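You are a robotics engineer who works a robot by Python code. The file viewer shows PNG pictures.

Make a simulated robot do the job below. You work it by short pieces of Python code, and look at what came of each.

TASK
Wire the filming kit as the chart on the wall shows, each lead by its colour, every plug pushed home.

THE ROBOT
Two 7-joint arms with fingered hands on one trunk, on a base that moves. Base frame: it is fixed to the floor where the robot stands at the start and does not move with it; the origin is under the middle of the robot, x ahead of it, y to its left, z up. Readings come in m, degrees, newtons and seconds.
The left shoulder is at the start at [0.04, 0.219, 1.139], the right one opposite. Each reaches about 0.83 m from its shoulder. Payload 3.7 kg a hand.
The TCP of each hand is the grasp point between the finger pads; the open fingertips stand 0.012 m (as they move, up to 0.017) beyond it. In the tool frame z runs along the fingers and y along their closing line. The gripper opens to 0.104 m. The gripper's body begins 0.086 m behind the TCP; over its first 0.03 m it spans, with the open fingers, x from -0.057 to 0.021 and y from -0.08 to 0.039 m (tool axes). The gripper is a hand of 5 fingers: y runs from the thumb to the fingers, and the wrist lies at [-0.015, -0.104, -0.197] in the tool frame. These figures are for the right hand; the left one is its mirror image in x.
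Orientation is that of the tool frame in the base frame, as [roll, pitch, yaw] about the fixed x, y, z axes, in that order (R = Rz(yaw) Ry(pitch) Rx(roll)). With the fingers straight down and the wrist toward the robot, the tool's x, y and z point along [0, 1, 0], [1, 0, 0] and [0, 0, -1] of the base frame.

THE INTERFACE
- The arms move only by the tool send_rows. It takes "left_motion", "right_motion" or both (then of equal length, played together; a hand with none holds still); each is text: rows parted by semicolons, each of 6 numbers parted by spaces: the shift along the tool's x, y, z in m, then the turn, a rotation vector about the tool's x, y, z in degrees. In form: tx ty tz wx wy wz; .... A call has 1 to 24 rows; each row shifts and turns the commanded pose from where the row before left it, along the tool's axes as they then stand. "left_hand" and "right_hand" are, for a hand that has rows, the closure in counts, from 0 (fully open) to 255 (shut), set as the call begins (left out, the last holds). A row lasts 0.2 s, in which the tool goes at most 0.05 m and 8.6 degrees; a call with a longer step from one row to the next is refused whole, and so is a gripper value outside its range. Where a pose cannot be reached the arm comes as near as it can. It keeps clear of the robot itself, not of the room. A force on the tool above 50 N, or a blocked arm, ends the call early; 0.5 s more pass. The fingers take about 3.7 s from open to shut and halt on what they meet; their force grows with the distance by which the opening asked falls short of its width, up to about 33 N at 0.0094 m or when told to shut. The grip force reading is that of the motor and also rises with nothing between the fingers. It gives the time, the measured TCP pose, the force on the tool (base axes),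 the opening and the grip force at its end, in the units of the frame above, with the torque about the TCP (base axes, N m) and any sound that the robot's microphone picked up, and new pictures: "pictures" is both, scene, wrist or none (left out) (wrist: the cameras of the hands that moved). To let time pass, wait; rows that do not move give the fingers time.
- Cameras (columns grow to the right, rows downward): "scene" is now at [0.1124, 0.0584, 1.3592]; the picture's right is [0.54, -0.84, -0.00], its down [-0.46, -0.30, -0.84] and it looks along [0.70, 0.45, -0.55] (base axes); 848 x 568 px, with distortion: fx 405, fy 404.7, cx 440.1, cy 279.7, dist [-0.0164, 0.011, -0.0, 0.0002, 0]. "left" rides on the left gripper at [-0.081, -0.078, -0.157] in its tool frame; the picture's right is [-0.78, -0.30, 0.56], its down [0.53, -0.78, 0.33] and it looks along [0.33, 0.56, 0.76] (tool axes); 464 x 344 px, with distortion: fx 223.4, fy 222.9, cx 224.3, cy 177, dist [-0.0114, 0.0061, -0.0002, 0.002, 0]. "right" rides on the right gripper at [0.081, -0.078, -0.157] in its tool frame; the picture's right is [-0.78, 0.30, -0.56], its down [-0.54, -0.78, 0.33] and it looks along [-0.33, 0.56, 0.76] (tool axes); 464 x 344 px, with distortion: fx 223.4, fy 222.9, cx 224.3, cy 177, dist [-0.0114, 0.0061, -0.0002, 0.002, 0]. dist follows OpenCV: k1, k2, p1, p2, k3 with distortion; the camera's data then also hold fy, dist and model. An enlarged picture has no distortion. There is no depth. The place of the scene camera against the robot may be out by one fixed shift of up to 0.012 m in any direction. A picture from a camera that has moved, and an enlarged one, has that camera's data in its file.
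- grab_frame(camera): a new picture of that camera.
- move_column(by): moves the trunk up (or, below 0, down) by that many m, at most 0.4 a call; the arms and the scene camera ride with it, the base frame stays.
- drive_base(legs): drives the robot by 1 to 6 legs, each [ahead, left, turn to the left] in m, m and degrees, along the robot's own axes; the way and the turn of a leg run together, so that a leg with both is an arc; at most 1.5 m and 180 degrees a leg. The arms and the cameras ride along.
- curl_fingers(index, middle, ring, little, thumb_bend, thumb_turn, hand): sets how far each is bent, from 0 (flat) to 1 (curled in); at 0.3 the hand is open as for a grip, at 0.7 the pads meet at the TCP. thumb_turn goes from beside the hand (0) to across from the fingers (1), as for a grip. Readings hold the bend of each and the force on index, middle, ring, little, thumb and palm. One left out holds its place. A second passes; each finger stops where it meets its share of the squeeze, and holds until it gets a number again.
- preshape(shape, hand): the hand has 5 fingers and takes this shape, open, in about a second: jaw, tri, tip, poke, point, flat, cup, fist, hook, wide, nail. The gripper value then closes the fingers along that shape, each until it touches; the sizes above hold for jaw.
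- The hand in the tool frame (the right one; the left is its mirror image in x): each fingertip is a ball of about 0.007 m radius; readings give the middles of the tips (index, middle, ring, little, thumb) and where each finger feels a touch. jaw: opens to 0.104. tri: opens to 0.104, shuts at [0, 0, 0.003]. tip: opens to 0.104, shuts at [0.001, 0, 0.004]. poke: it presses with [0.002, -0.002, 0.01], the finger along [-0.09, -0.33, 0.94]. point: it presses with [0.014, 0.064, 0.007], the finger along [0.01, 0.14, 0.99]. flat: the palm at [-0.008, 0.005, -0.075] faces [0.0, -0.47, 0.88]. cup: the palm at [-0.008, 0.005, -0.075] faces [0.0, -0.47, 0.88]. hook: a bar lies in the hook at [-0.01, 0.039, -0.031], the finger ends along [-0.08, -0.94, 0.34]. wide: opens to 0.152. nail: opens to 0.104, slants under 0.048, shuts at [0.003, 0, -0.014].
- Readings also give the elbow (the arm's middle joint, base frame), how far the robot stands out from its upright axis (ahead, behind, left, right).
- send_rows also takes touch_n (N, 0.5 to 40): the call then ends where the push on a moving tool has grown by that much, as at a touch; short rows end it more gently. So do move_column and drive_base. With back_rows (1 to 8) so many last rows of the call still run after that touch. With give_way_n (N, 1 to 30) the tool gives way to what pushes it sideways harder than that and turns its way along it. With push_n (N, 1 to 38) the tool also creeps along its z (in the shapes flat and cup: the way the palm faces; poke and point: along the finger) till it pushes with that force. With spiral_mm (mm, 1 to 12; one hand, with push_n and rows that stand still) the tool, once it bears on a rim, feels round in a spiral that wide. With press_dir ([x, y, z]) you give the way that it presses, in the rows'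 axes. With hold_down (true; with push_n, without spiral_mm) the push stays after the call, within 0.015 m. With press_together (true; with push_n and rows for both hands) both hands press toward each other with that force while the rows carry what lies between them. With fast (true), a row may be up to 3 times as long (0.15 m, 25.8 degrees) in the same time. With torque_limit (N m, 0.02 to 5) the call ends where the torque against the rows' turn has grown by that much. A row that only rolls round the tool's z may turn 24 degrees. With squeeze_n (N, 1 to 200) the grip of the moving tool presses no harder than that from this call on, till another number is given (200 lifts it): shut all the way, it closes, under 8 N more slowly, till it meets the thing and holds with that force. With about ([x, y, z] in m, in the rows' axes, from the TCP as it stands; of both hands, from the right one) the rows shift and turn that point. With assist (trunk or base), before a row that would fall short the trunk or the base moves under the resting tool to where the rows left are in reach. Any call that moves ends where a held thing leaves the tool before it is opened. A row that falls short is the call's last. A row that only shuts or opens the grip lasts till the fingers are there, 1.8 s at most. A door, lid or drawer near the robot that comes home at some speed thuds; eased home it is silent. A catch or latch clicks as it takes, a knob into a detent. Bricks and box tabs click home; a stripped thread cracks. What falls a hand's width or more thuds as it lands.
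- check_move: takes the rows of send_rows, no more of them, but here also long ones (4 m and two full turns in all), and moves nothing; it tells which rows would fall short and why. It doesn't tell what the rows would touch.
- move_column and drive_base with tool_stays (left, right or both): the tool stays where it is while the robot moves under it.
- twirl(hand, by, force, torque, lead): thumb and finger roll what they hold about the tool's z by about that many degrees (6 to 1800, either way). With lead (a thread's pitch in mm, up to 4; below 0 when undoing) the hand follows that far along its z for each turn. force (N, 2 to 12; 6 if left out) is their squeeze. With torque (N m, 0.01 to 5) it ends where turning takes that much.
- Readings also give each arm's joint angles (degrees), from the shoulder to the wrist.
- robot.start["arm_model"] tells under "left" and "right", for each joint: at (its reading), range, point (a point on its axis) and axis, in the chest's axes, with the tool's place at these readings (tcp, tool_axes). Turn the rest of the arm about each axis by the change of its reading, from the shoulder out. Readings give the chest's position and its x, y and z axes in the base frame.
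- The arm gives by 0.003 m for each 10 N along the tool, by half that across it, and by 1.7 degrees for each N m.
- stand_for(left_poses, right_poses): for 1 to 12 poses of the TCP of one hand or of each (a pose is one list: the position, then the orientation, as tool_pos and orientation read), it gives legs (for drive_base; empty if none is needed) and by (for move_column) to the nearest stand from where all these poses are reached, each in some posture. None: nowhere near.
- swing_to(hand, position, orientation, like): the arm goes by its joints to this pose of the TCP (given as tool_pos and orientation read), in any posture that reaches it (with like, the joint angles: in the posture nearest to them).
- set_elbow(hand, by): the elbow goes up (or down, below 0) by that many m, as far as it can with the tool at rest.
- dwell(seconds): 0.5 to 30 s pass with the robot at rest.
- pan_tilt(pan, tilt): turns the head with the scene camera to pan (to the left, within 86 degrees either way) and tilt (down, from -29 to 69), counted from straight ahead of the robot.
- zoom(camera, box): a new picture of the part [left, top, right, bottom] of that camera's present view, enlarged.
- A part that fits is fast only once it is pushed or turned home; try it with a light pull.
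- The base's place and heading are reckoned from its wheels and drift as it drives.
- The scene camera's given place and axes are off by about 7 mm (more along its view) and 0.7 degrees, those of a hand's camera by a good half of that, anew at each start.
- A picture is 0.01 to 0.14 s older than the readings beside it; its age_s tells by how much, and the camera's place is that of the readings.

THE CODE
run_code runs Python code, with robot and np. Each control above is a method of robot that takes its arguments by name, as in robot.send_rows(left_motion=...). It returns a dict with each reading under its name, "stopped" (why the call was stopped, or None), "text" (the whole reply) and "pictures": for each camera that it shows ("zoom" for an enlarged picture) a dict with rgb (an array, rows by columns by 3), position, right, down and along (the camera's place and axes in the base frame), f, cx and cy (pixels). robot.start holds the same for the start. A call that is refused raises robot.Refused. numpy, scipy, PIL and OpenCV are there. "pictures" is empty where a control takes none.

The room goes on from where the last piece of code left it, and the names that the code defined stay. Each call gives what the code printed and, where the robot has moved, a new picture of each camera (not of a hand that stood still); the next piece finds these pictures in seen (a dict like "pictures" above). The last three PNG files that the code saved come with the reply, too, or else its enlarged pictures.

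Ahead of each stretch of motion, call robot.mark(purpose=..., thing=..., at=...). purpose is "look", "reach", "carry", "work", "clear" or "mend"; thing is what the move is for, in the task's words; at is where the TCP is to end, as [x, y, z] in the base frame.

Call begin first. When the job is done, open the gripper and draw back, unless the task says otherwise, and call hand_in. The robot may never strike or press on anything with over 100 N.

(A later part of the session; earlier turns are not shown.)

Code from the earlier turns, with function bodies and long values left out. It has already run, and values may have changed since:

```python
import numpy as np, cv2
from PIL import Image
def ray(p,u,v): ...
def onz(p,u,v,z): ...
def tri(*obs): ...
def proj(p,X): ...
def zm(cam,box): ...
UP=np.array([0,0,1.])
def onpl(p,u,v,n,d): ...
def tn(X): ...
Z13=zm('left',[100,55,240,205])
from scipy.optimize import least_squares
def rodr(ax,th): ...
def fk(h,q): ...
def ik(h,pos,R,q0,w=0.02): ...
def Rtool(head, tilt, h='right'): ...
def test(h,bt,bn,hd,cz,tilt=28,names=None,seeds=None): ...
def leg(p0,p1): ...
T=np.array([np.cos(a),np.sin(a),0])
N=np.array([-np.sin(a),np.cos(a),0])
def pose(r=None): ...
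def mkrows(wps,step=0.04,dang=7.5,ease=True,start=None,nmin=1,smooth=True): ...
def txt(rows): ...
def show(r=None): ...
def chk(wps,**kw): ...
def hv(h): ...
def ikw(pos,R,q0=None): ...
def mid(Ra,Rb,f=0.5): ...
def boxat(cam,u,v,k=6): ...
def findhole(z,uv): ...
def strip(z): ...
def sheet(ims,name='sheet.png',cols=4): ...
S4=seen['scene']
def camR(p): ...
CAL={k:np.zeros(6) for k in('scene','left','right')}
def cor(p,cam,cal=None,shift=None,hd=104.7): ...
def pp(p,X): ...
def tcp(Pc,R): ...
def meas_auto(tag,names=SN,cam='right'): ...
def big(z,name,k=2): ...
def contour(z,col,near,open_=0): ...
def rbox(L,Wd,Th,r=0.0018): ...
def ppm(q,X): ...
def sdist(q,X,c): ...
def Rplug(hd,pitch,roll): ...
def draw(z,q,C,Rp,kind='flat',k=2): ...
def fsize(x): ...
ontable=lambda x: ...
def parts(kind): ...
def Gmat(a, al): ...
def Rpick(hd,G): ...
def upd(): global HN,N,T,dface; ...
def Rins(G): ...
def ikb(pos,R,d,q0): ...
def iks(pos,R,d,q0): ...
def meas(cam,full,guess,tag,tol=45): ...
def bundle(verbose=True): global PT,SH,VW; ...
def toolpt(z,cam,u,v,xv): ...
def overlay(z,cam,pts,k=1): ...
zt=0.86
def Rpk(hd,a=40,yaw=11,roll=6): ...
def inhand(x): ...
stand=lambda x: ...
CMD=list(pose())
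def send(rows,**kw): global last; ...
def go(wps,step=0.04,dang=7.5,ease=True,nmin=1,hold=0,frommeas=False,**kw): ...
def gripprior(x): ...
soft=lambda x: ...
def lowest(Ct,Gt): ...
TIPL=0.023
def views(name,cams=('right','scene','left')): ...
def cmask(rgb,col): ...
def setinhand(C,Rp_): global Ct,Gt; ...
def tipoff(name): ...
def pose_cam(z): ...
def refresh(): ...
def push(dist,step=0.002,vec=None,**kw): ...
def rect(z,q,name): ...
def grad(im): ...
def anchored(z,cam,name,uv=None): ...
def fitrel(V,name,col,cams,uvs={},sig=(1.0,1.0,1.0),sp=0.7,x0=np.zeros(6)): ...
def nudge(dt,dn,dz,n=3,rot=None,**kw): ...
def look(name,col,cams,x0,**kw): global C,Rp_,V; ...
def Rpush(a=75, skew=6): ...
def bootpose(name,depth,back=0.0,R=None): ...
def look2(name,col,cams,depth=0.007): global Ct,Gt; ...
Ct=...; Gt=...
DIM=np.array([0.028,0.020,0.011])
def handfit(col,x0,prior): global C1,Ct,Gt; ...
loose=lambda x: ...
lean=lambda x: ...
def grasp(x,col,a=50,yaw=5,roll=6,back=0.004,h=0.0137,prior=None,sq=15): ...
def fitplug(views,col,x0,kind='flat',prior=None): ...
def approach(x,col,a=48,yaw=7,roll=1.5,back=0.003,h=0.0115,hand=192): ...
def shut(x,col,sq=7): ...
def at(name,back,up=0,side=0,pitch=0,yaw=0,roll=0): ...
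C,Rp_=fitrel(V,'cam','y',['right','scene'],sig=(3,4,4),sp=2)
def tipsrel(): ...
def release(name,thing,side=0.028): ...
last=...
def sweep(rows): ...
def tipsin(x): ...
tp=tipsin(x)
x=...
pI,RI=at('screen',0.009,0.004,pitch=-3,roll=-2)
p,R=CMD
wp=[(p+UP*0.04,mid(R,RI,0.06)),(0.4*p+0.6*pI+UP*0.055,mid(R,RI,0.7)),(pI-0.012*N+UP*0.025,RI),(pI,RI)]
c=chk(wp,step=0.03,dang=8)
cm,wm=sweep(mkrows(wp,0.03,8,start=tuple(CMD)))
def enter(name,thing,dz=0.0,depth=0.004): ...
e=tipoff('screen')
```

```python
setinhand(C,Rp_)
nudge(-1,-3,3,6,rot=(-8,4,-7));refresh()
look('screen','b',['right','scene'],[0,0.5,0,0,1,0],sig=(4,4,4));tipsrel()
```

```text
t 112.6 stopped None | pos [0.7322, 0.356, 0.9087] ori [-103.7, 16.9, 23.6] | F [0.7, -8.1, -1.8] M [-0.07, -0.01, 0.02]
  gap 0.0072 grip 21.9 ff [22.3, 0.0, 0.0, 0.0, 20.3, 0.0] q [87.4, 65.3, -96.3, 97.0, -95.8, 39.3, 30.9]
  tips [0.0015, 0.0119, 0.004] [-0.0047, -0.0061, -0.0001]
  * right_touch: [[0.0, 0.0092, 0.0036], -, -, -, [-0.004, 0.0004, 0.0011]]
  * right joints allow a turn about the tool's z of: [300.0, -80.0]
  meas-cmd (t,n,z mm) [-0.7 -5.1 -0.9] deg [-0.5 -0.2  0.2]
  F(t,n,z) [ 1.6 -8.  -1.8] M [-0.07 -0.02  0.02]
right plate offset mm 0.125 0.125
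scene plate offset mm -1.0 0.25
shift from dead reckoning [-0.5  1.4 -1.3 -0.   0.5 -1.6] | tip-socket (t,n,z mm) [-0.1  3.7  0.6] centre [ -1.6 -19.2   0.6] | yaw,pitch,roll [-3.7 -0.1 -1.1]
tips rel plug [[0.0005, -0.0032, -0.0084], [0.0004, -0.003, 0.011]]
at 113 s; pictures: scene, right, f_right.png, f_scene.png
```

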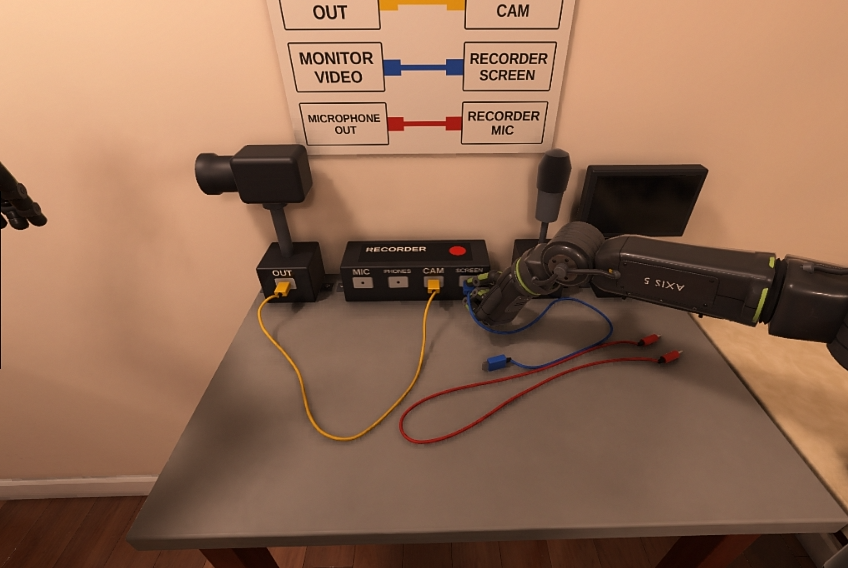

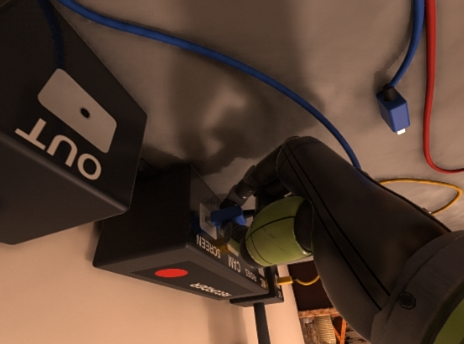

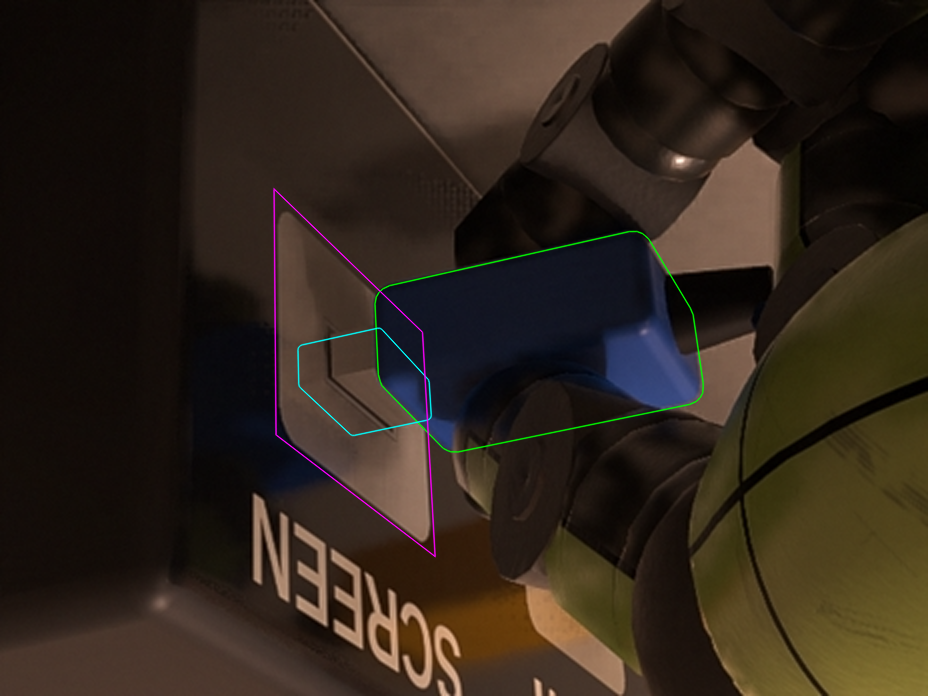

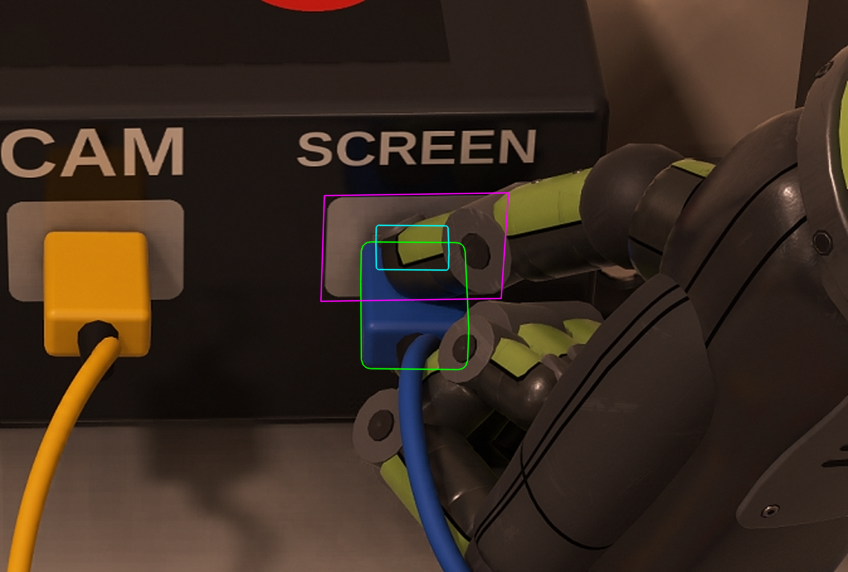

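```python
setinhand(C,Rp_)
nudge(1.8,8,-0.7,5,rot=(-1,0.5,0));refresh()
look('screen','b',['right','scene'],[0,-0.5,0,0,0,1],sig=(4,4,4));tipsrel()
```

```text
t 114.1 stopped None | pos [0.7345, 0.3611, 0.9087] ori [-104.4, 18.0, 23.4] | F [-1.3, -9.9, -2.3] M [-0.06, 0.01, 0.06]
  gap 0.0072 grip 21.8 ff [22.3, 0.1, 0.1, 0.1, 19.7, 0.0] q [87.2, 64.5, -95.6, 94.6, -92.4, 40.0, 28.2]
  tips [0.0007, 0.013, 0.0047] [-0.0051, -0.0051, -0.0003]
  * right_touch: [[-0.0004, 0.009, 0.0038], -, -, -, [-0.004, -0.0012, 0.0006]]
  * right joints allow a turn about the tool's z of: [200.0, -80.0]
  * heard: snap
  meas-cmd (t,n,z mm) [-0.8 -7.7 -0.2] deg [-0.6 -0.1  0.2]
  F(t,n,z) [ -0.1 -10.   -2.3] M [-0.06  0.    0.06]
right plate offset mm 0.0 -1.6250000000000002
scene plate offset mm -1.1250000000000002 0.125
shift from dead reckoning [-0.8 -0.1  1.2  1.4 -0.5  3.1] | tip-socket (t,n,z mm) [0.  9.  0.6] centre [ -0.2 -14.    0.6] | yaw,pitch,roll [-0.6  0.  -1.1]
tips rel plug [[-0.0, -0.0028, -0.0106], [-0.0001, -0.0035, 0.0091]]
at 114 s; pictures: scene, right, f_right.png, f_scene.png
```

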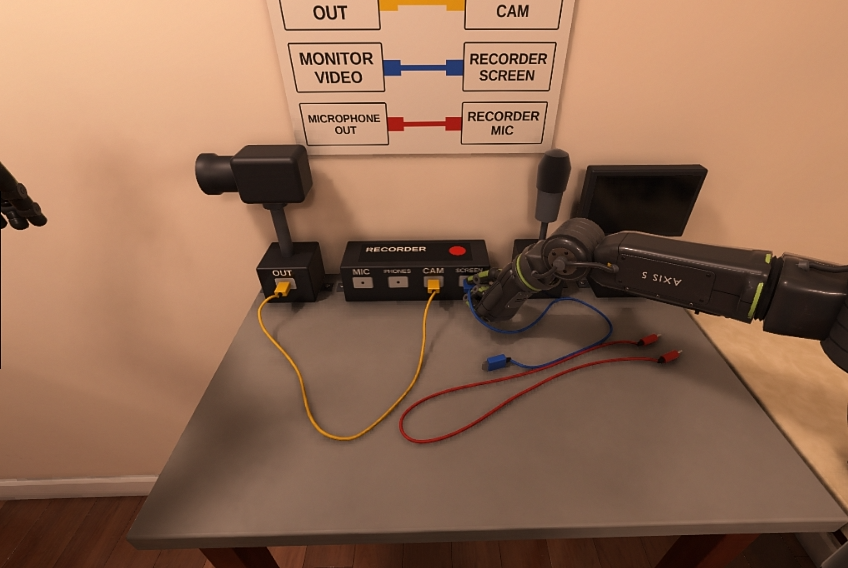

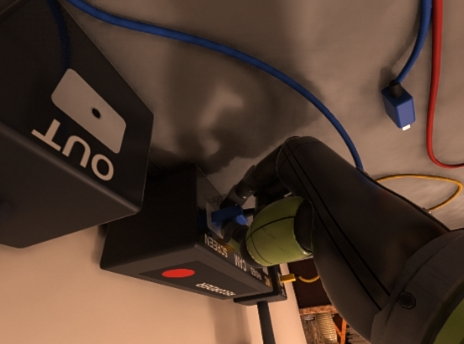

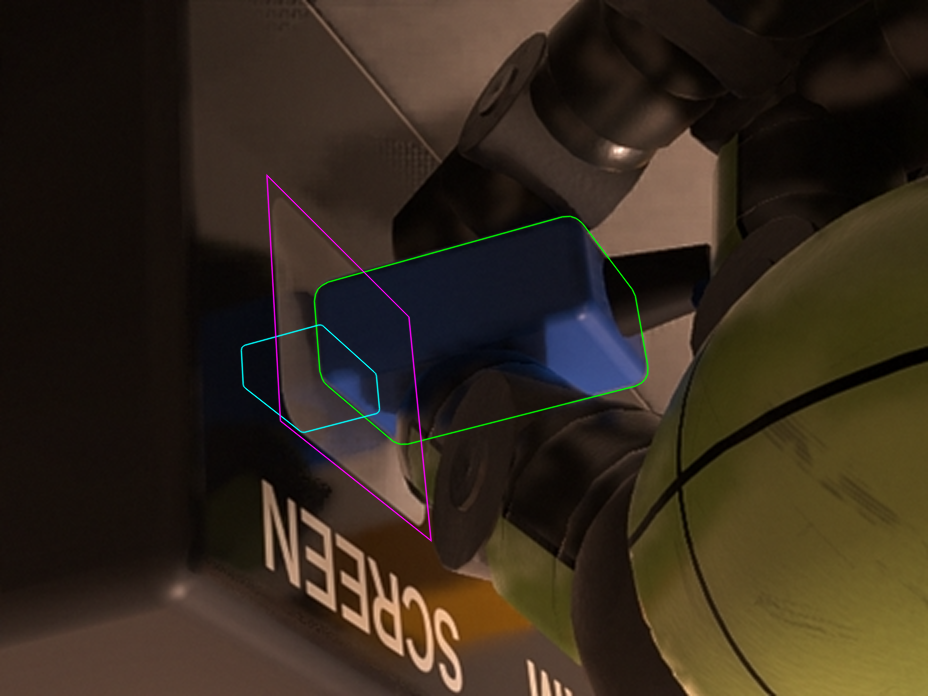

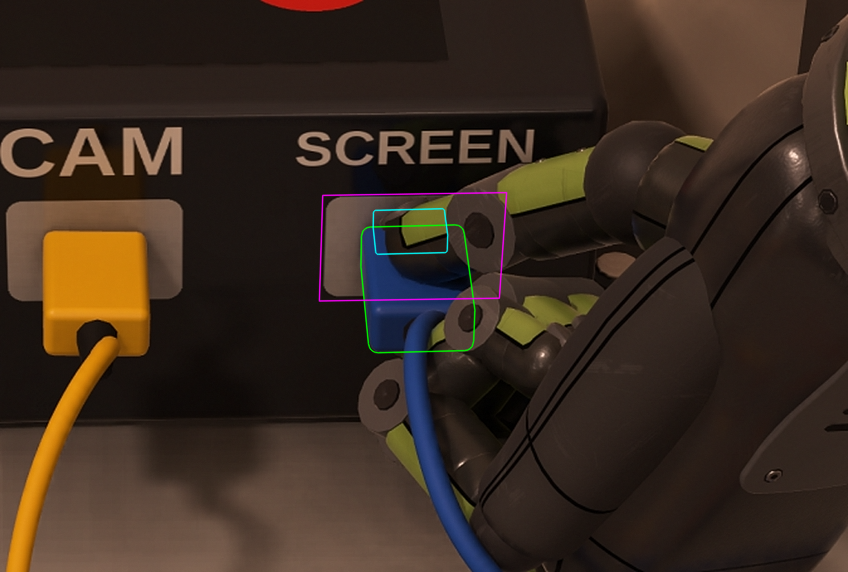

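```python
setinhand(C,Rp_)
nudge(0,-9.5,-1,4);refresh()
look('screen','b',['right','scene'],[0,2,0,0,0,0],sig=(4,4,4))
if (C+Rp_[:,0]*TIPL-PT['screen'])@N>0.0083:
    release('screen','blue plug in RECORDER SCREEN',0.036)
Dr=zm('scene',boxat('scene',660,348,9));big(Dr,'b.png',1)
```

```text
t 115.0 stopped None | pos [0.7329, 0.3604, 0.9085] ori [-103.9, 17.8, 23.1] | F [-1.6, 2.2, -3.0] M [0.01, 0.01, 0.01]
  gap 0.0068 grip 21.9 ff [22.2, 0.0, 0.1, 0.0, 19.8, 0.0] q [87.1, 65.3, -95.7, 96.2, -94.4, 39.4, 30.2]
  tips [0.0013, 0.0123, 0.0037] [-0.0042, -0.0056, 0.0015]
  * right_touch: [[-0.0003, 0.0089, 0.0046], -, -, -, [-0.0026, -0.0019, 0.0017]]
  * right joints allow a turn about the tool's z of: [300.0, -80.0]
  meas-cmd (t,n,z mm) [-2.3  0.9  0.7] deg [-0.1 -0.  -0.3]
  F(t,n,z) [-1.8  2.  -3. ] M [0.01 0.01 0.01]
right plate offset mm 0.875 -0.75
scene plate offset mm -1.0 0.125
shift from dead reckoning [ 0.4  1.2  0.  -0.9 -0.3  0. ] | tip-socket (t,n,z mm) [0.1 9.  0.6] centre [ -0.2 -14.    0.7] | yaw,pitch,roll [-0.9 -0.2 -1.2]
t 116.3 stopped None | pos [0.7326, 0.3562, 0.9099] ori [-103.9, 17.8, 23.1] | F [-0.6, -5.2, -2.3] M [0.05, -0.04, 0.04]
  gap 0.0287 grip 0.1 ff [0.0, 0.1, 0.0, 0.1, 4.6, 0.0] q [87.1, 65.5, -95.8, 96.9, -94.7, 39.4, 30.7]
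  tips [0.0002, 0.0213, 0.0038] [-0.0009, -0.0195, 0.002]
  * left_mean force: [0.18, -0.13, -0.15]
  * right_mean force: [-0.57, -1.23, -2.15]
  * right_touch: [-, -, -, -, [0.0034, -0.0231, 0.0108]]
  * right joints allow a turn about the tool's z of: [300.0, -80.0]
  meas-cmd (t,n,z mm) [-1.4 -3.8  1.9] deg [-0.  -0.  -0.1]
t 118.0 stopped None | pos [0.769, 0.3509, 0.9169] ori [-107.6, 19.7, 22.1] | F [0.1, -0.1, -0.3] M [-0.01, -0.01, -0.04]
  gap 0.0275 grip 0.1 ff [0.1, 0.1, 0.0, 0.0, 0.0, 0.0] q [87.6, 69.5, -93.5, 94.8, -84.5, 44.8, 21.0]
  tips [0.0002, 0.0213, 0.0038] [0.0, -0.024, 0.0027]
  * right joints allow a turn about the tool's z of: [250.0, -80.0]
  meas-cmd (t,n,z mm) [-0.6 -0.8  1.9] deg [ 0.  -0.1  0.1]
at 118 s; pictures: scene, right, f_right.png, f_scene.png, b.png
```

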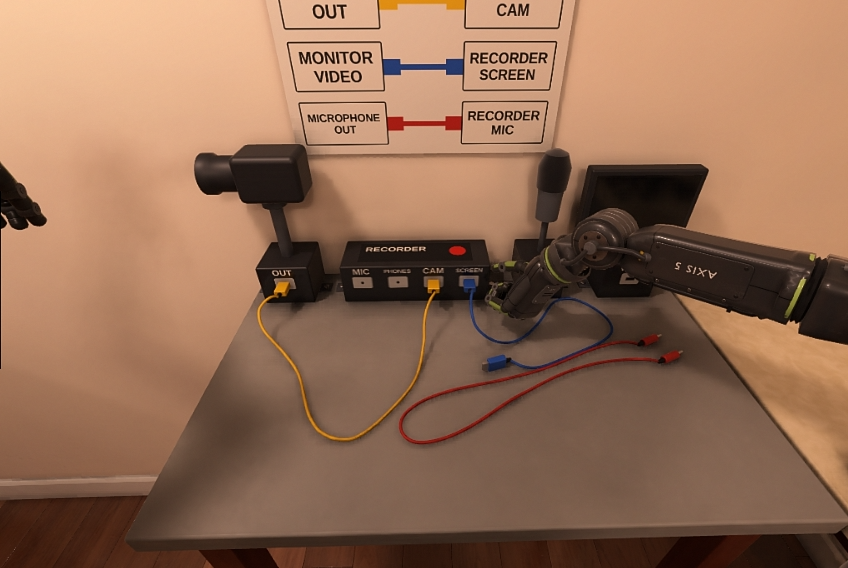

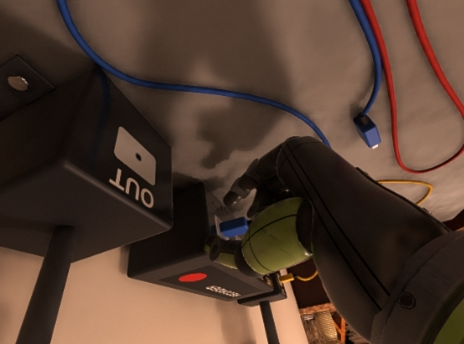

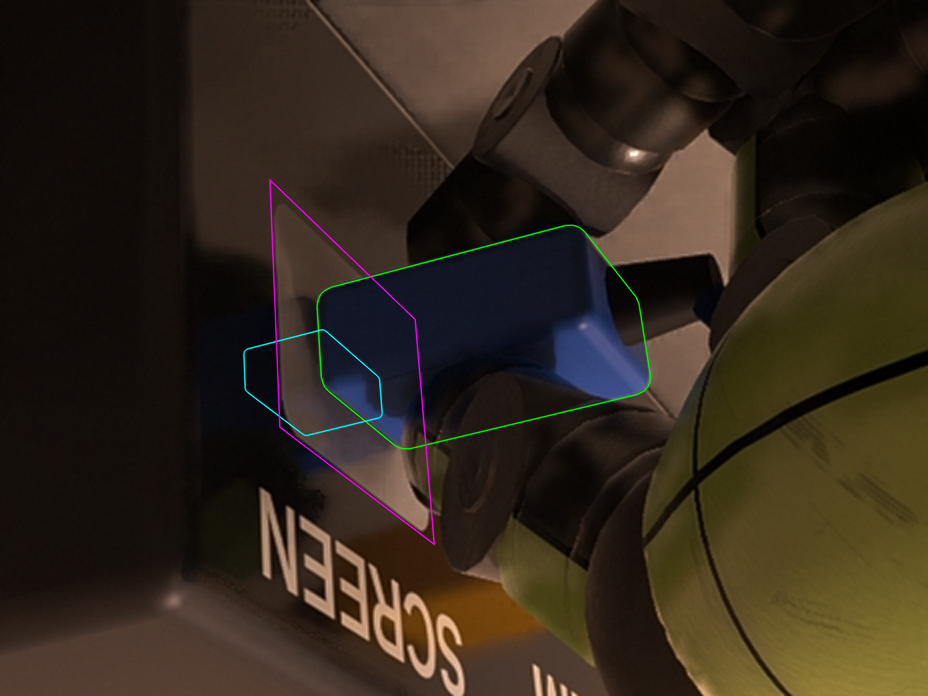

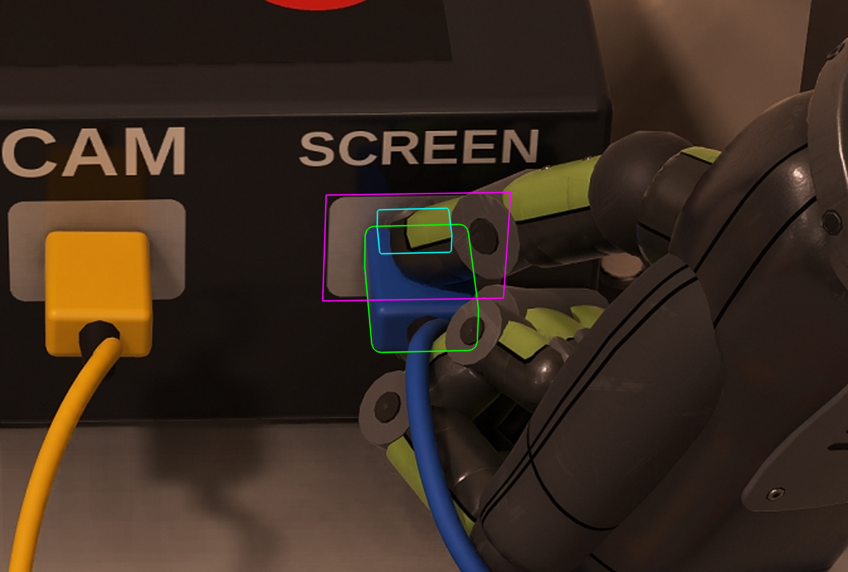

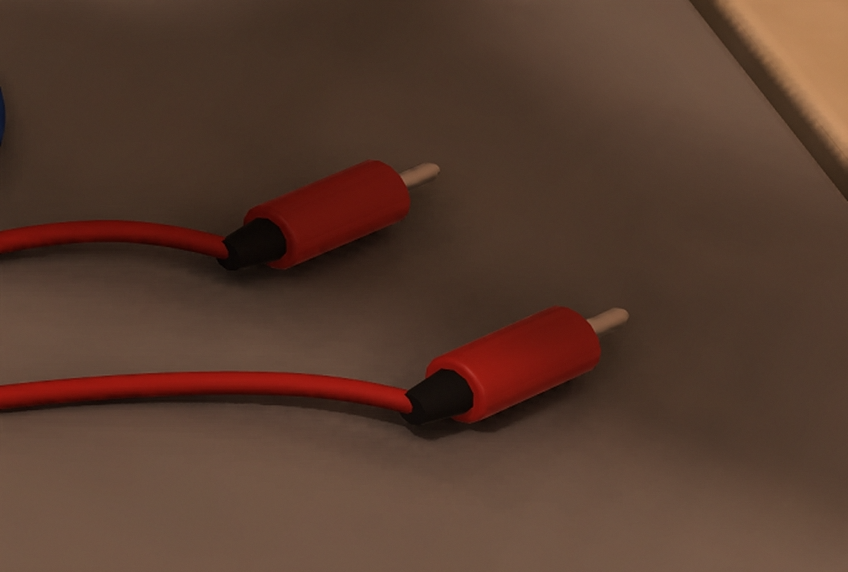

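```python
_a=np.linspace(0,2*np.pi,24,endpoint=False)
def cyl(L,D,r=0.0012):
    return np.vstack([np.stack([np.full(24,sx*xx),rr*np.cos(_a),rr*np.sin(_a)],1) for sx in(-1,1) for xx,rr in[(L/2,D/2-r),(L/2-0.3*r,D/2-0.3*r),(L/2-r,D/2)]])
Vr=[[(cor(Dr,'scene'),contour(Dr,'r',uv))] for uv in[(330,210),(520,360)]]
def fs_(x):
    return np.concatenate([sdist(q,cyl(x[0],x[1])@Rplug(x[4+3*i],0,0).T+[x[2+3*i],x[3+3*i],zt+x[1]/2],c) for i,vs in enumerate(Vr) for q,c in vs])
g=[onz(cor(Dr,'scene'),*uv,0.867) for uv in[(330,213),(515,363)]]
r_=least_squares(fs_,[0.03,0.014,*g[0][:2],15,*g[1][:2],15],x_scale=[1e-3]*2+[1e-3,1e-3,2]*2,loss='cauchy',f_scale=2);print(r_.x)
RD=r_.x[:2].copy();xR=[np.r_[r_.x[2+3*i:4+3*i],zt+RD[1]/2,r_.x[4+3*i],0,-90] for i in range(2)]
for xr,tp,bt in zip(xR,[(439,168),(628,314)],[(224,253),(410,408)]):
    a_,b_=onz(cor(Dr,'scene'),*tp,xr[2]),onz(cor(Dr,'scene'),*bt,xr[2]);print('tip',(a_-xr[:3])@hv(xr[3]),'boot',(b_-xr[:3])@hv(xr[3]),np.degrees(np.arctan2(*(a_-b_)[[1,0]])),tn(xr[:3]))
q=cor(Z13,'left');print('monitor corner',tn(tri((cor(S4,'scene'),560,193),(cor(seen['scene'],'scene'),587,165))[0]))
for a_ in (25,36):
  for d in [(0,0,0,0),(0,0,0.06,0),(0,0,0.11,0),(-0.12,0,0.06,0)]:
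    print(a_,d,[ikb(xr[:3],Rpk(xr[3],a_,0,-6),d,[[90,50,-119,60,-100,108,4]]) for xr in xR])
print(last['trunk travel left (down, up)'])
```

```text
[ 0.0288  0.0119  0.9966  0.2294 17.0125  1.0083  0.1909 17.0121]
tip 0.028035502750193828 boot -0.024508684465172022 16.20867432524404 [0.9634 0.3431 0.8659]
tip 0.0279438712655556 boot -0.024431381617874007 16.495490644078316 [0.9795 0.3063 0.8659]
monitor corner [0.8696 0.5167 1.09  ]
25 (0, 0, 0, 0) ['[ 102.   57. -121.   75.  -92.  108.   21.] err 0.000 mg 7 elbow [0.99 0.03 1.14]', '[ 103.   65. -120.   86.  -94.  110.   25.] err 0.000 mg 5 elbow [ 1.03 -0.    1.13]']
25 (0, 0, 0.06, 0) ['[  91.   56. -116.   71.  -95.  102.   22.] err 0.000 mg 13 elbow [0.99 0.03 1.16]', '[  91.   64. -115.   82.  -97.  104.   26.] err 0.000 mg 11 elbow [1.02 0.01 1.16]']
25 (0, 0, 0.11, 0) ['[  82.   53. -111.   66.  -97.   98.   21.] err 0.000 mg 17 elbow [0.98 0.04 1.18]', '[  81.   61. -110.   78. -100.   99.   26.] err 0.000 mg 16 elbow [1.01 0.01 1.19]']
25 (-0.12, 0, 0.06, 0) ['[  85.   66. -108.   63. -105.  100.    5.] err 0.000 mg 15 elbow [0.91 0.01 1.15]', '[  82.   74. -103.   74. -108.  101.    8.] err 0.000 mg 14 elbow [ 0.94 -0.03  1.15]']
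36 (0, 0, 0, 0) ['[ 101.   54. -125.   77.  -96.  108.   31.] err 0.000 mg 7 elbow [0.98 0.04 1.14]', '[ 103.   62. -124.   88.  -98.  110.   35.] err 0.000 mg 5 elbow [1.01 0.01 1.14]']
36 (0, 0, 0.06, 0) ['[  90.   53. -119.   73.  -99.  104.   32.] err 0.000 mg 11 elbow [0.97 0.05 1.16]', '[  91.   60. -119.   84. -101.  105.   37.] err 0.000 mg 10 elbow [1.   0.02 1.16]']
36 (0, 0, 0.11, 0) ['[  81.   50. -115.   67. -102.  100.   32.] err 0.000 mg 15 elbow [0.96 0.05 1.18]', '[  81.   57. -115.   79. -104.  100.   37.] err 0.000 mg 15 elbow [0.99 0.03 1.18]']
36 (-0.12, 0, 0.06, 0) ['[  84.   65. -110.   68. -111.  100.   17.] err 0.000 mg 15 elbow [0.9  0.01 1.15]', '[  82.   73. -107.   78. -114.  102.   20.] err 0.000 mg 13 elbow [ 0.93 -0.02  1.15]']
[-0.346, 0.125]
at 118 s; pictures: none, as the robot has not moved
```

```python
RD=np.array([0.0285,0.012])
def parts(kind):
    if kind=='flat': return [rbox(*DIM),rbox(0.009,0.014,0.0046,0.0005)+[DIM[0]/2+0.0045,0,0]]
    return [cyl(*RD),cyl(0.014,0.0035,0.0008)+[RD[0]/2+0.007,0,0]]
KIND='round';TIPL=0.028
xr=xR[0].copy();xr[3]=16.6
Rp=Rpk(xr[3],32,0,-6);pH=tcp(np.r_[xr[:2],zt+0.026]-0.002*hv(xr[3]),Rp)
p,R=CMD
wp=[(p+UP*0.035-0.025*N+0.02*T,mid(R,Rp,0.1)),(pH+UP*0.03-0.03*T,mid(R,Rp,0.9)),(pH+UP*0.012,Rp),(pH,Rp)]
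c=chk(wp,step=0.035,dang=8);cm,wm=sweep(mkrows(wp,0.035,8,start=tuple(CMD)))
```

```text
12 rows: every row is in reach
right fingertips at the last pose, as now bent (base frame): [[1.0, 0.208, 0.882], [0.961, 0.218, 0.924], [0.942, 0.216, 0.923], [0.931, 0.213, 0.921], [0.988, 0.25, 0.888]]
cam nearest the devices [0.919 0.395 1.083]
wrist nearest the devices [0.818 0.375 1.058]
tcp nearest the devices [0.731 0.429 0.928]
knuckle height [0.042 0.068 0.07  0.072 0.072 0.07  0.068 0.065 0.063 0.06  0.045 0.031]
at 118 s; pictures: scene
```

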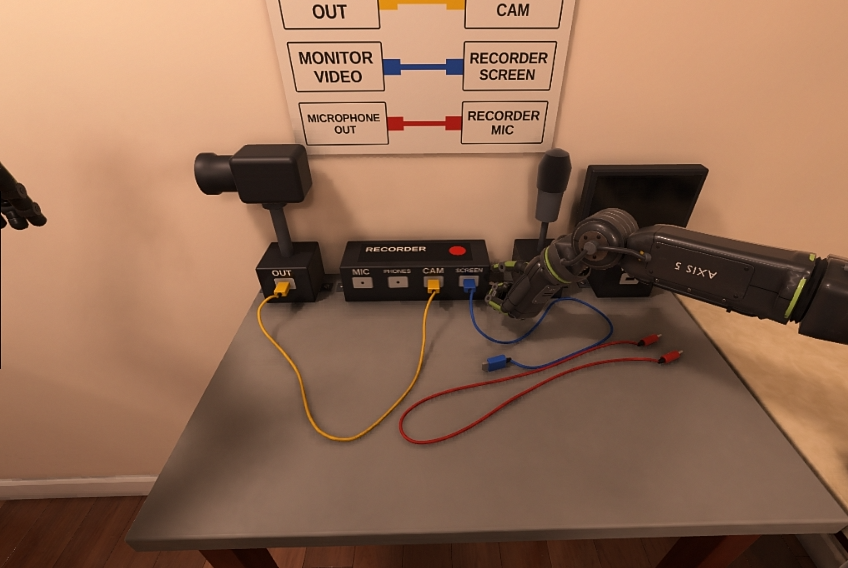

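```python
robot.mark(purpose='reach',thing='red lead, first plug',at=[float(v) for v in pH-UP*0.017])
go(wp,step=0.035,dang=8,right_hand=198)
lying=lambda x:[(x[2]-zt-0.006)/0.0001,x[4]/0.1,(x[5]+90)/0.1]
x=handfit('r',xr,lying)
```

```text
t 120.8 stopped None | pos [0.9938, 0.2259, 0.8864] ori [-173.1, -31.8, 13.1] | F [0.7, -0.9, 1.2] M [0.06, -0.01, -0.01]
  gap 0.024 grip 0.0 ff [0.0, 0.0, 0.0, 0.0, 0.0, 0.0] q [104.1, 56.7, -121.9, 78.7, -94.6, 111.7, 27.6]
  tips [0.0006, 0.0194, 0.0032] [-0.0002, -0.0194, 0.0028]
  * right joints allow a turn about the tool's z of: [150.0, -130.0]
  meas-cmd (t,n,z mm) [ 1.3 -2.1 -2.3] deg [-0.1 -0.   0.2]
fit [  0.9979   0.2285   0.866   17.18     0.0294 -90.0005] cost 85.7 n 162
tips in plug frame (idx,thumb) [[-0.0034, -0.0183, -0.0208], [-0.0039, -0.0222, 0.0178]]
plug centre in tool [-0.0075  0.0005  0.0221] axis [ 0.8475 -0.0088  0.5308] normal [-0.0614 -0.9948  0.0816]
at 121 s; pictures: scene, right, fit0.png
```

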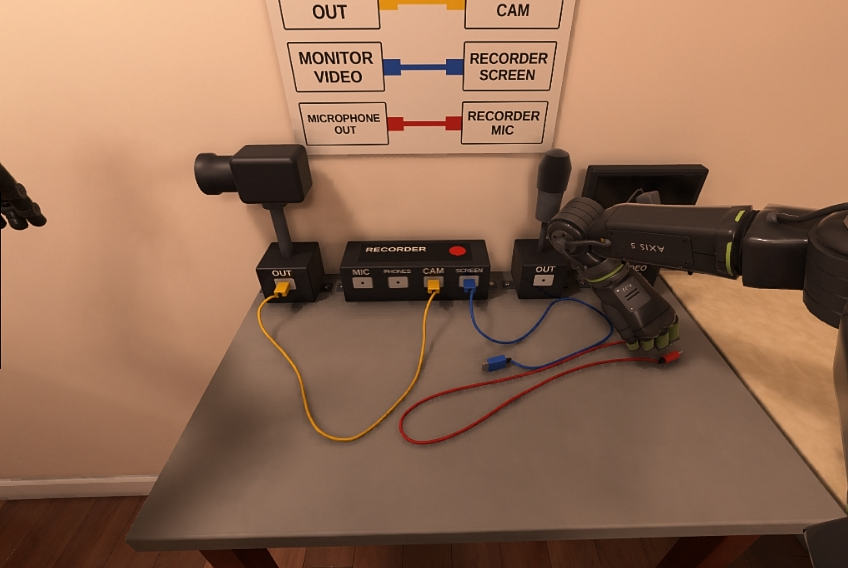

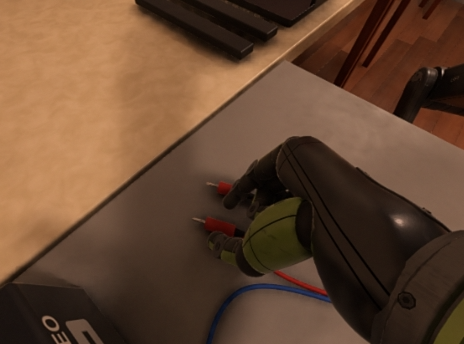

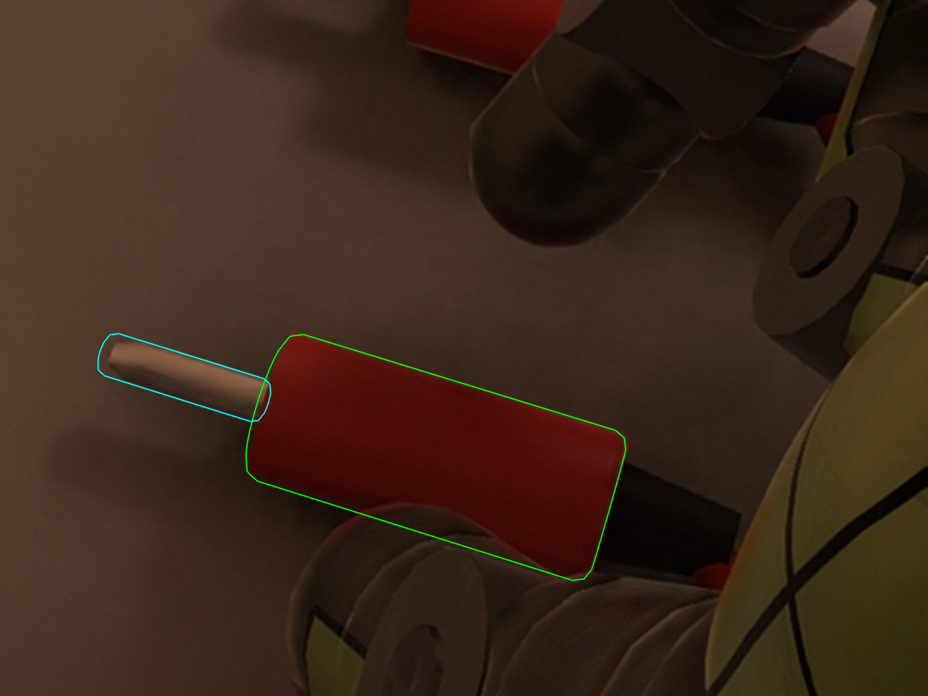

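```python
def redgrasp(x,a=32,roll=-9,back=0.003):
    Rp=Rpk(x[3],a,0,roll);Cg=np.r_[x[:2],zt+0.0070]+0.0003*hv(x[3]+90)-back*hv(x[3])
    go([(tcp(Cg+UP*0.007,Rp),Rp),(tcp(Cg,Rp),Rp)],step=0.005,dang=5,frommeas=True,right_hand=203,touch_n=4)
    x=handfit('r',x,lying);return x
x=redgrasp(x)
```

```text
t 122.5 stopped stopped in row 5 (right hand): the force on the tool changed by as much as was asked; the commanded pose now lies on the row's line, as far along as the tool got | pos [0.9914, 0.2286, 0.875] ori [-169.6, -31.8, 11.7] | F [0.1, -0.3, 1.6] M [-0.03, -0.06, 0.0]
  gap 0.0227 grip 0.0 ff [1.5, 0.0, 0.0, 0.1, 0.1, 0.0] q [103.0, 58.1, -121.4, 80.8, -96.0, 108.3, 29.7]
  tips [-0.0004, 0.017, 0.0036] [-0.0002, -0.0194, 0.0028]
  * right_touch: [[-0.0049, 0.0179, 0.0117], -, -, -, -]
  * right joints allow a turn about the tool's z of: [150.0, -120.0]
  * stopped in row 5 (right hand): the force on the tool changed by as much as was asked; the commanded pose now lies on the row's line, as far along as the tool got
  meas-cmd (t,n,z mm) [-1.  -1.5  5.2] deg [-0.2 -0.4  0.1]
fit [  0.9982   0.2288   0.866   16.2166   0.0395 -90.0003] cost 95.6 n 166
tips in plug frame (idx,thumb) [[-0.0036, -0.0038, -0.0159], [-0.0045, -0.0101, 0.0199]]
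plug centre in tool [-0.0004  0.0019  0.0109] axis [0.849  0.0154 0.5281] normal [-0.0681 -0.9881  0.1383]
at 122 s; pictures: scene, right, fit0.png
```

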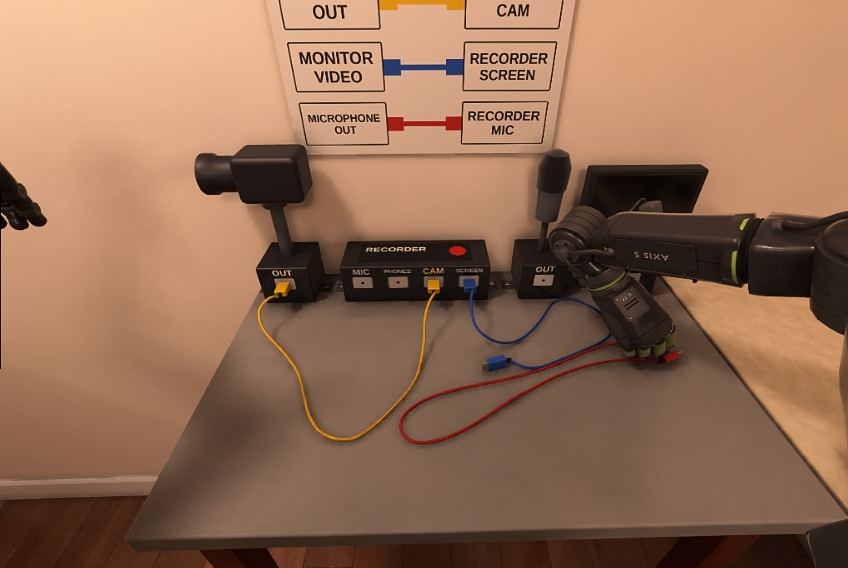

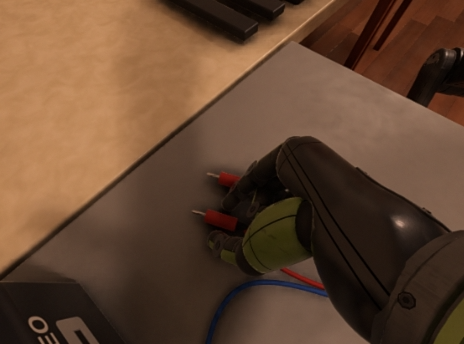

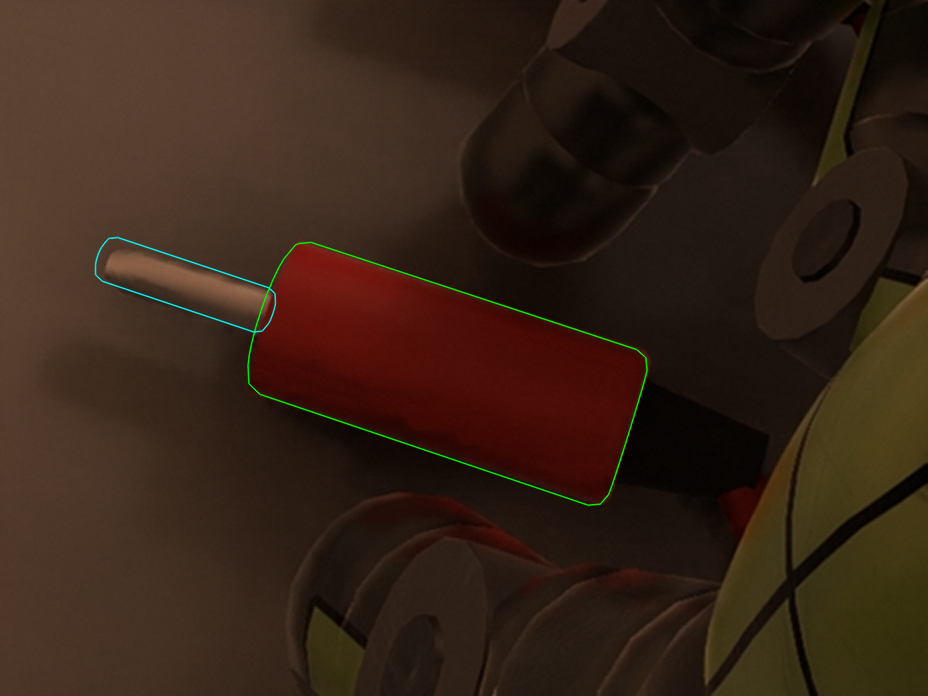

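```python
Rp=Rpk(x[3],32,0,-2.5);Cg=np.r_[x[:2],zt+0.0093]+0.0003*hv(x[3]+90)-0.003*hv(x[3])
go([(tcp(Cg,Rp),Rp)],step=0.005,dang=5,frommeas=True)
send([np.zeros(6)],right_hand=255,squeeze_n=7)
def redprior(x):
    p,R=pose();tp=np.array(last['right_fingertips'])[[0,4]]@R.T+p;u=(tp[0]-tp[1])/np.linalg.norm(tp[0]-tp[1])
    return [(tp.mean(0)-x[:3])@u/0.0003,(x[2]-zt-0.006)/0.0003,x[4]/1.0,(x[5]+90)/0.1]
x=handfit('r',x,redprior)
```

```text
t 123.5 stopped None | pos [0.9917, 0.2287, 0.8733] ori [-177.1, -32.1, 14.4] | F [0.1, 0.0, 5.8] M [-0.08, -0.06, 0.0]
  gap 0.0207 grip 0.0 ff [5.4, 0.0, 0.0, 0.1, 0.0, 0.0] q [100.5, 53.5, -121.9, 73.3, -93.6, 111.8, 25.7]
  tips [0.0012, 0.0162, 0.0037] [-0.0002, -0.0194, 0.0028]
  * right_touch: [[-0.0054, 0.0175, 0.0111], -, -, -, -]
  * right joints allow a turn about the tool's z of: [150.0, -190.0]
  meas-cmd (t,n,z mm) [-0.1 -0.1  1.8] deg [-0.1  0.  -0.4]
t 125.0 stopped None | pos [0.992, 0.2293, 0.8711] ori [-177.0, -32.0, 14.4] | F [0.6, -0.2, 3.1] M [-0.02, 0.0, -0.02]
  gap 0.0099 grip 7.5 ff [7.9, 0.0, 0.0, 0.1, 5.6, 0.1] q [100.4, 53.6, -122.0, 73.4, -93.5, 111.6, 25.8]
  tips [0.0014, 0.0111, 0.0037] [0.0009, -0.0107, 0.0025]
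  * left_mean force: [0.02, -0.2, 0.02]
  * right_mean force: [0.12, -1.24, 4.99]
  * right_touch: [[-0.0002, 0.0066, 0.0066], -, -, -, [0.0001, -0.0056, 0.004]]
  * right joints allow a turn about the tool's z of: [150.0, -190.0]
  meas-cmd (t,n,z mm) [ 0.1  0.6 -0.4] deg [-0.   0.1 -0.3]
fit [  0.9964   0.2293   0.8661  17.4561   0.3789 -89.9972] cost 134.9 n 173
tips in plug frame (idx,thumb) [[-0.0028, -0.0034, -0.0106], [-0.0032, -0.0051, 0.0112]]
plug centre in tool [0.0015 0.0006 0.0083] axis [ 0.851  -0.0286  0.5243] normal [-0.0479 -0.9986  0.0234]
at 125 s; pictures: scene, right, fit0.png
```

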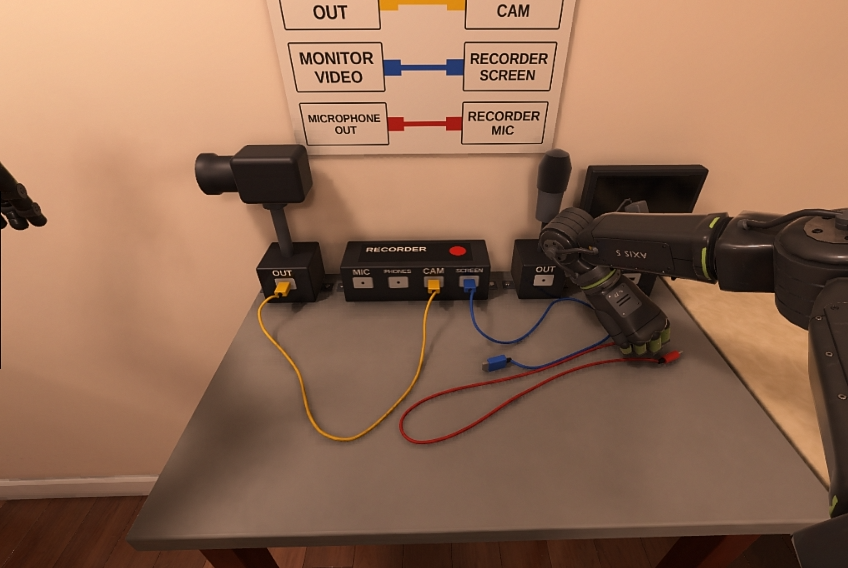

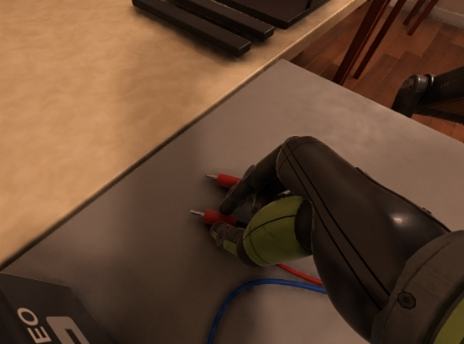

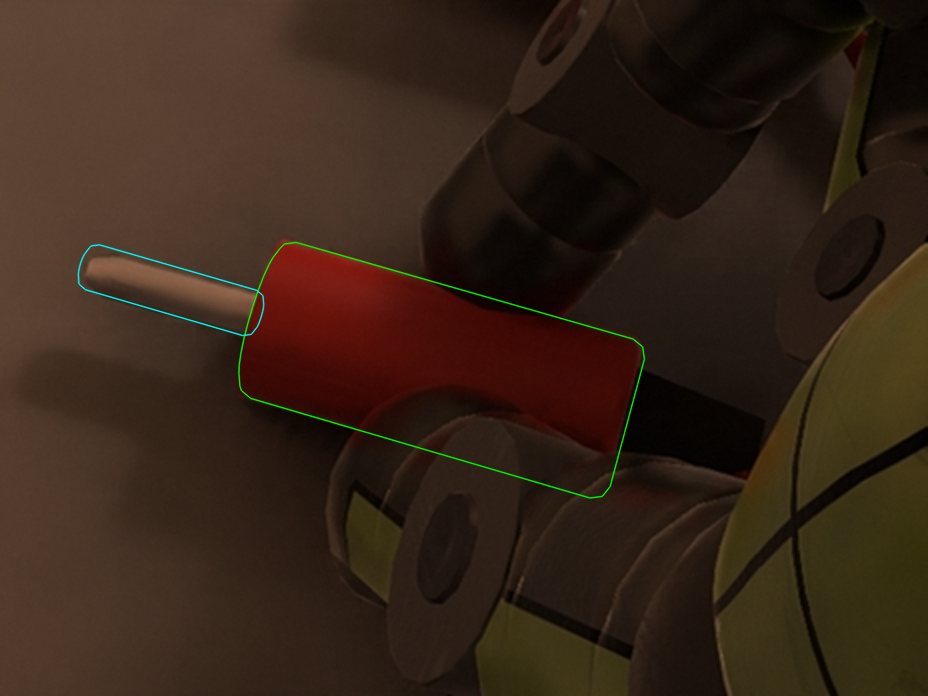

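```python
pI,RI=at('micout',0.009,0.0,roll=-20)
p,R=CMD
wp=[(p+UP*0.03-0.008*T,mid(R,RI,0.12)),(0.45*p+0.55*pI+UP*0.035-0.02*N,mid(R,RI,0.75)),(pI-0.018*N+UP*0.008,RI),(pI,RI)]
c=chk(wp,step=0.03,dang=8);rows=mkrows(wp,0.03,8,start=tuple(CMD));cm,wm=sweep(rows)
if 'every row' in c['text'] and cm<0.435:
    robot.mark(purpose='carry',thing='red lead, first plug to MICROPHONE OUT',at=[float(v) for v in at('micout',-0.014,roll=-20)[0]])
    send(rows[:2])
    if last['stopped'] is None and last['right_fingertips'][0][1]-last['right_fingertips'][4][1]>0.0195 and last['right_finger forces'][0]>3:
        send(rows[2:]);refresh()
        look('micout','r',['right','scene'],[0,0,0,0,0,0],sig=(5,5,5),sp=2);tipsrel()
```

```text
14 rows: every row is in reach
right fingertips at the last pose, as now bent (base frame): [[0.864, 0.32, 0.895], [0.895, 0.278, 0.922], [0.891, 0.26, 0.925], [0.888, 0.248, 0.926], [0.859, 0.319, 0.915]]
cam nearest the devices [0.972 0.402 1.045]
wrist nearest the devices [0.816 0.375 1.052]
tcp nearest the devices [0.82  0.414 0.907]
knuckle height [0.025 0.044 0.046 0.047 0.048 0.048 0.049 0.049 0.049 0.046 0.039 0.032
 0.024 0.018]
t 125.9 stopped None | pos [0.9849, 0.2292, 0.9013] ori [-168.1, -26.7, 17.2] | F [-0.2, 0.1, -0.3] M [-0.01, 0.0, 0.0]
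  gap 0.0099 grip 3.1 ff [2.4, 0.0, 0.1, 0.0, 2.3, 0.1] q [107.5, 61.7, -119.2, 85.4, -96.4, 109.6, 23.0]
  tips [0.0015, 0.0113, 0.004] [0.0008, -0.0109, 0.0033]
  * right_touch: [[-0.0002, 0.0057, 0.0044], -, -, -, [-0.0012, -0.0051, 0.0052]]
  * right joints allow a turn about the tool's z of: [160.0, -120.0]
  meas-cmd (t,n,z mm) [ 1.3 -0.4 -0.3] deg [ 0.3  0.4 -0.1]
at 126 s; pictures: scene, right
```

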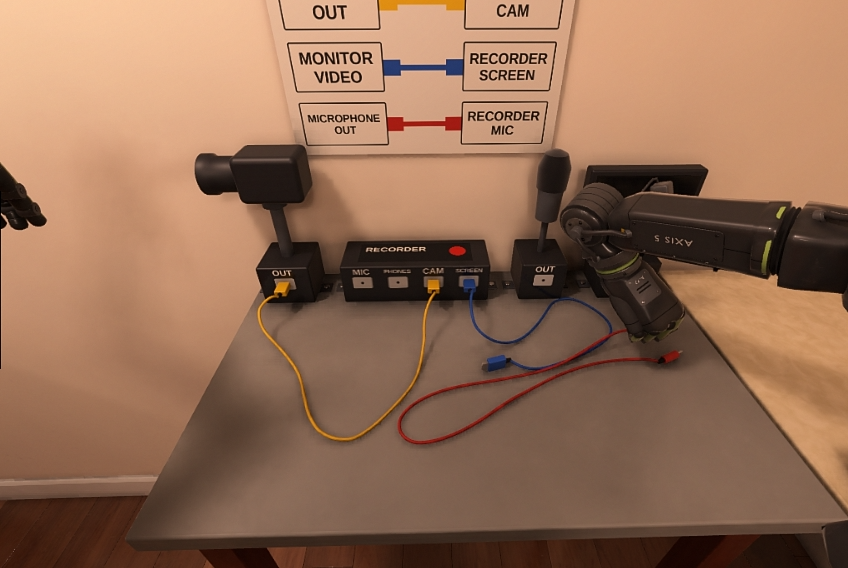

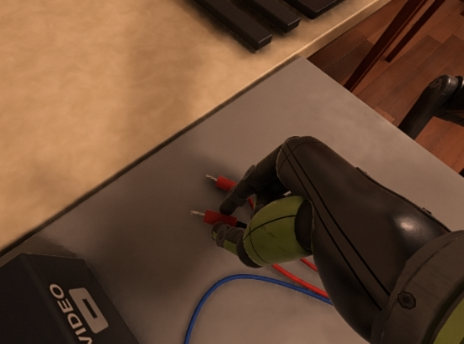

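```python
Ct0,Gt0=Ct.copy(),Gt.copy();refresh();p,R=pose()
C1=zm('right',boxat('right',222,218));Image.fromarray(draw(C1,cor(C1,'right'),p+R@Ct,R@Gt,KIND)).save('a.png')
```

```text
at 126 s; pictures: a.png
```

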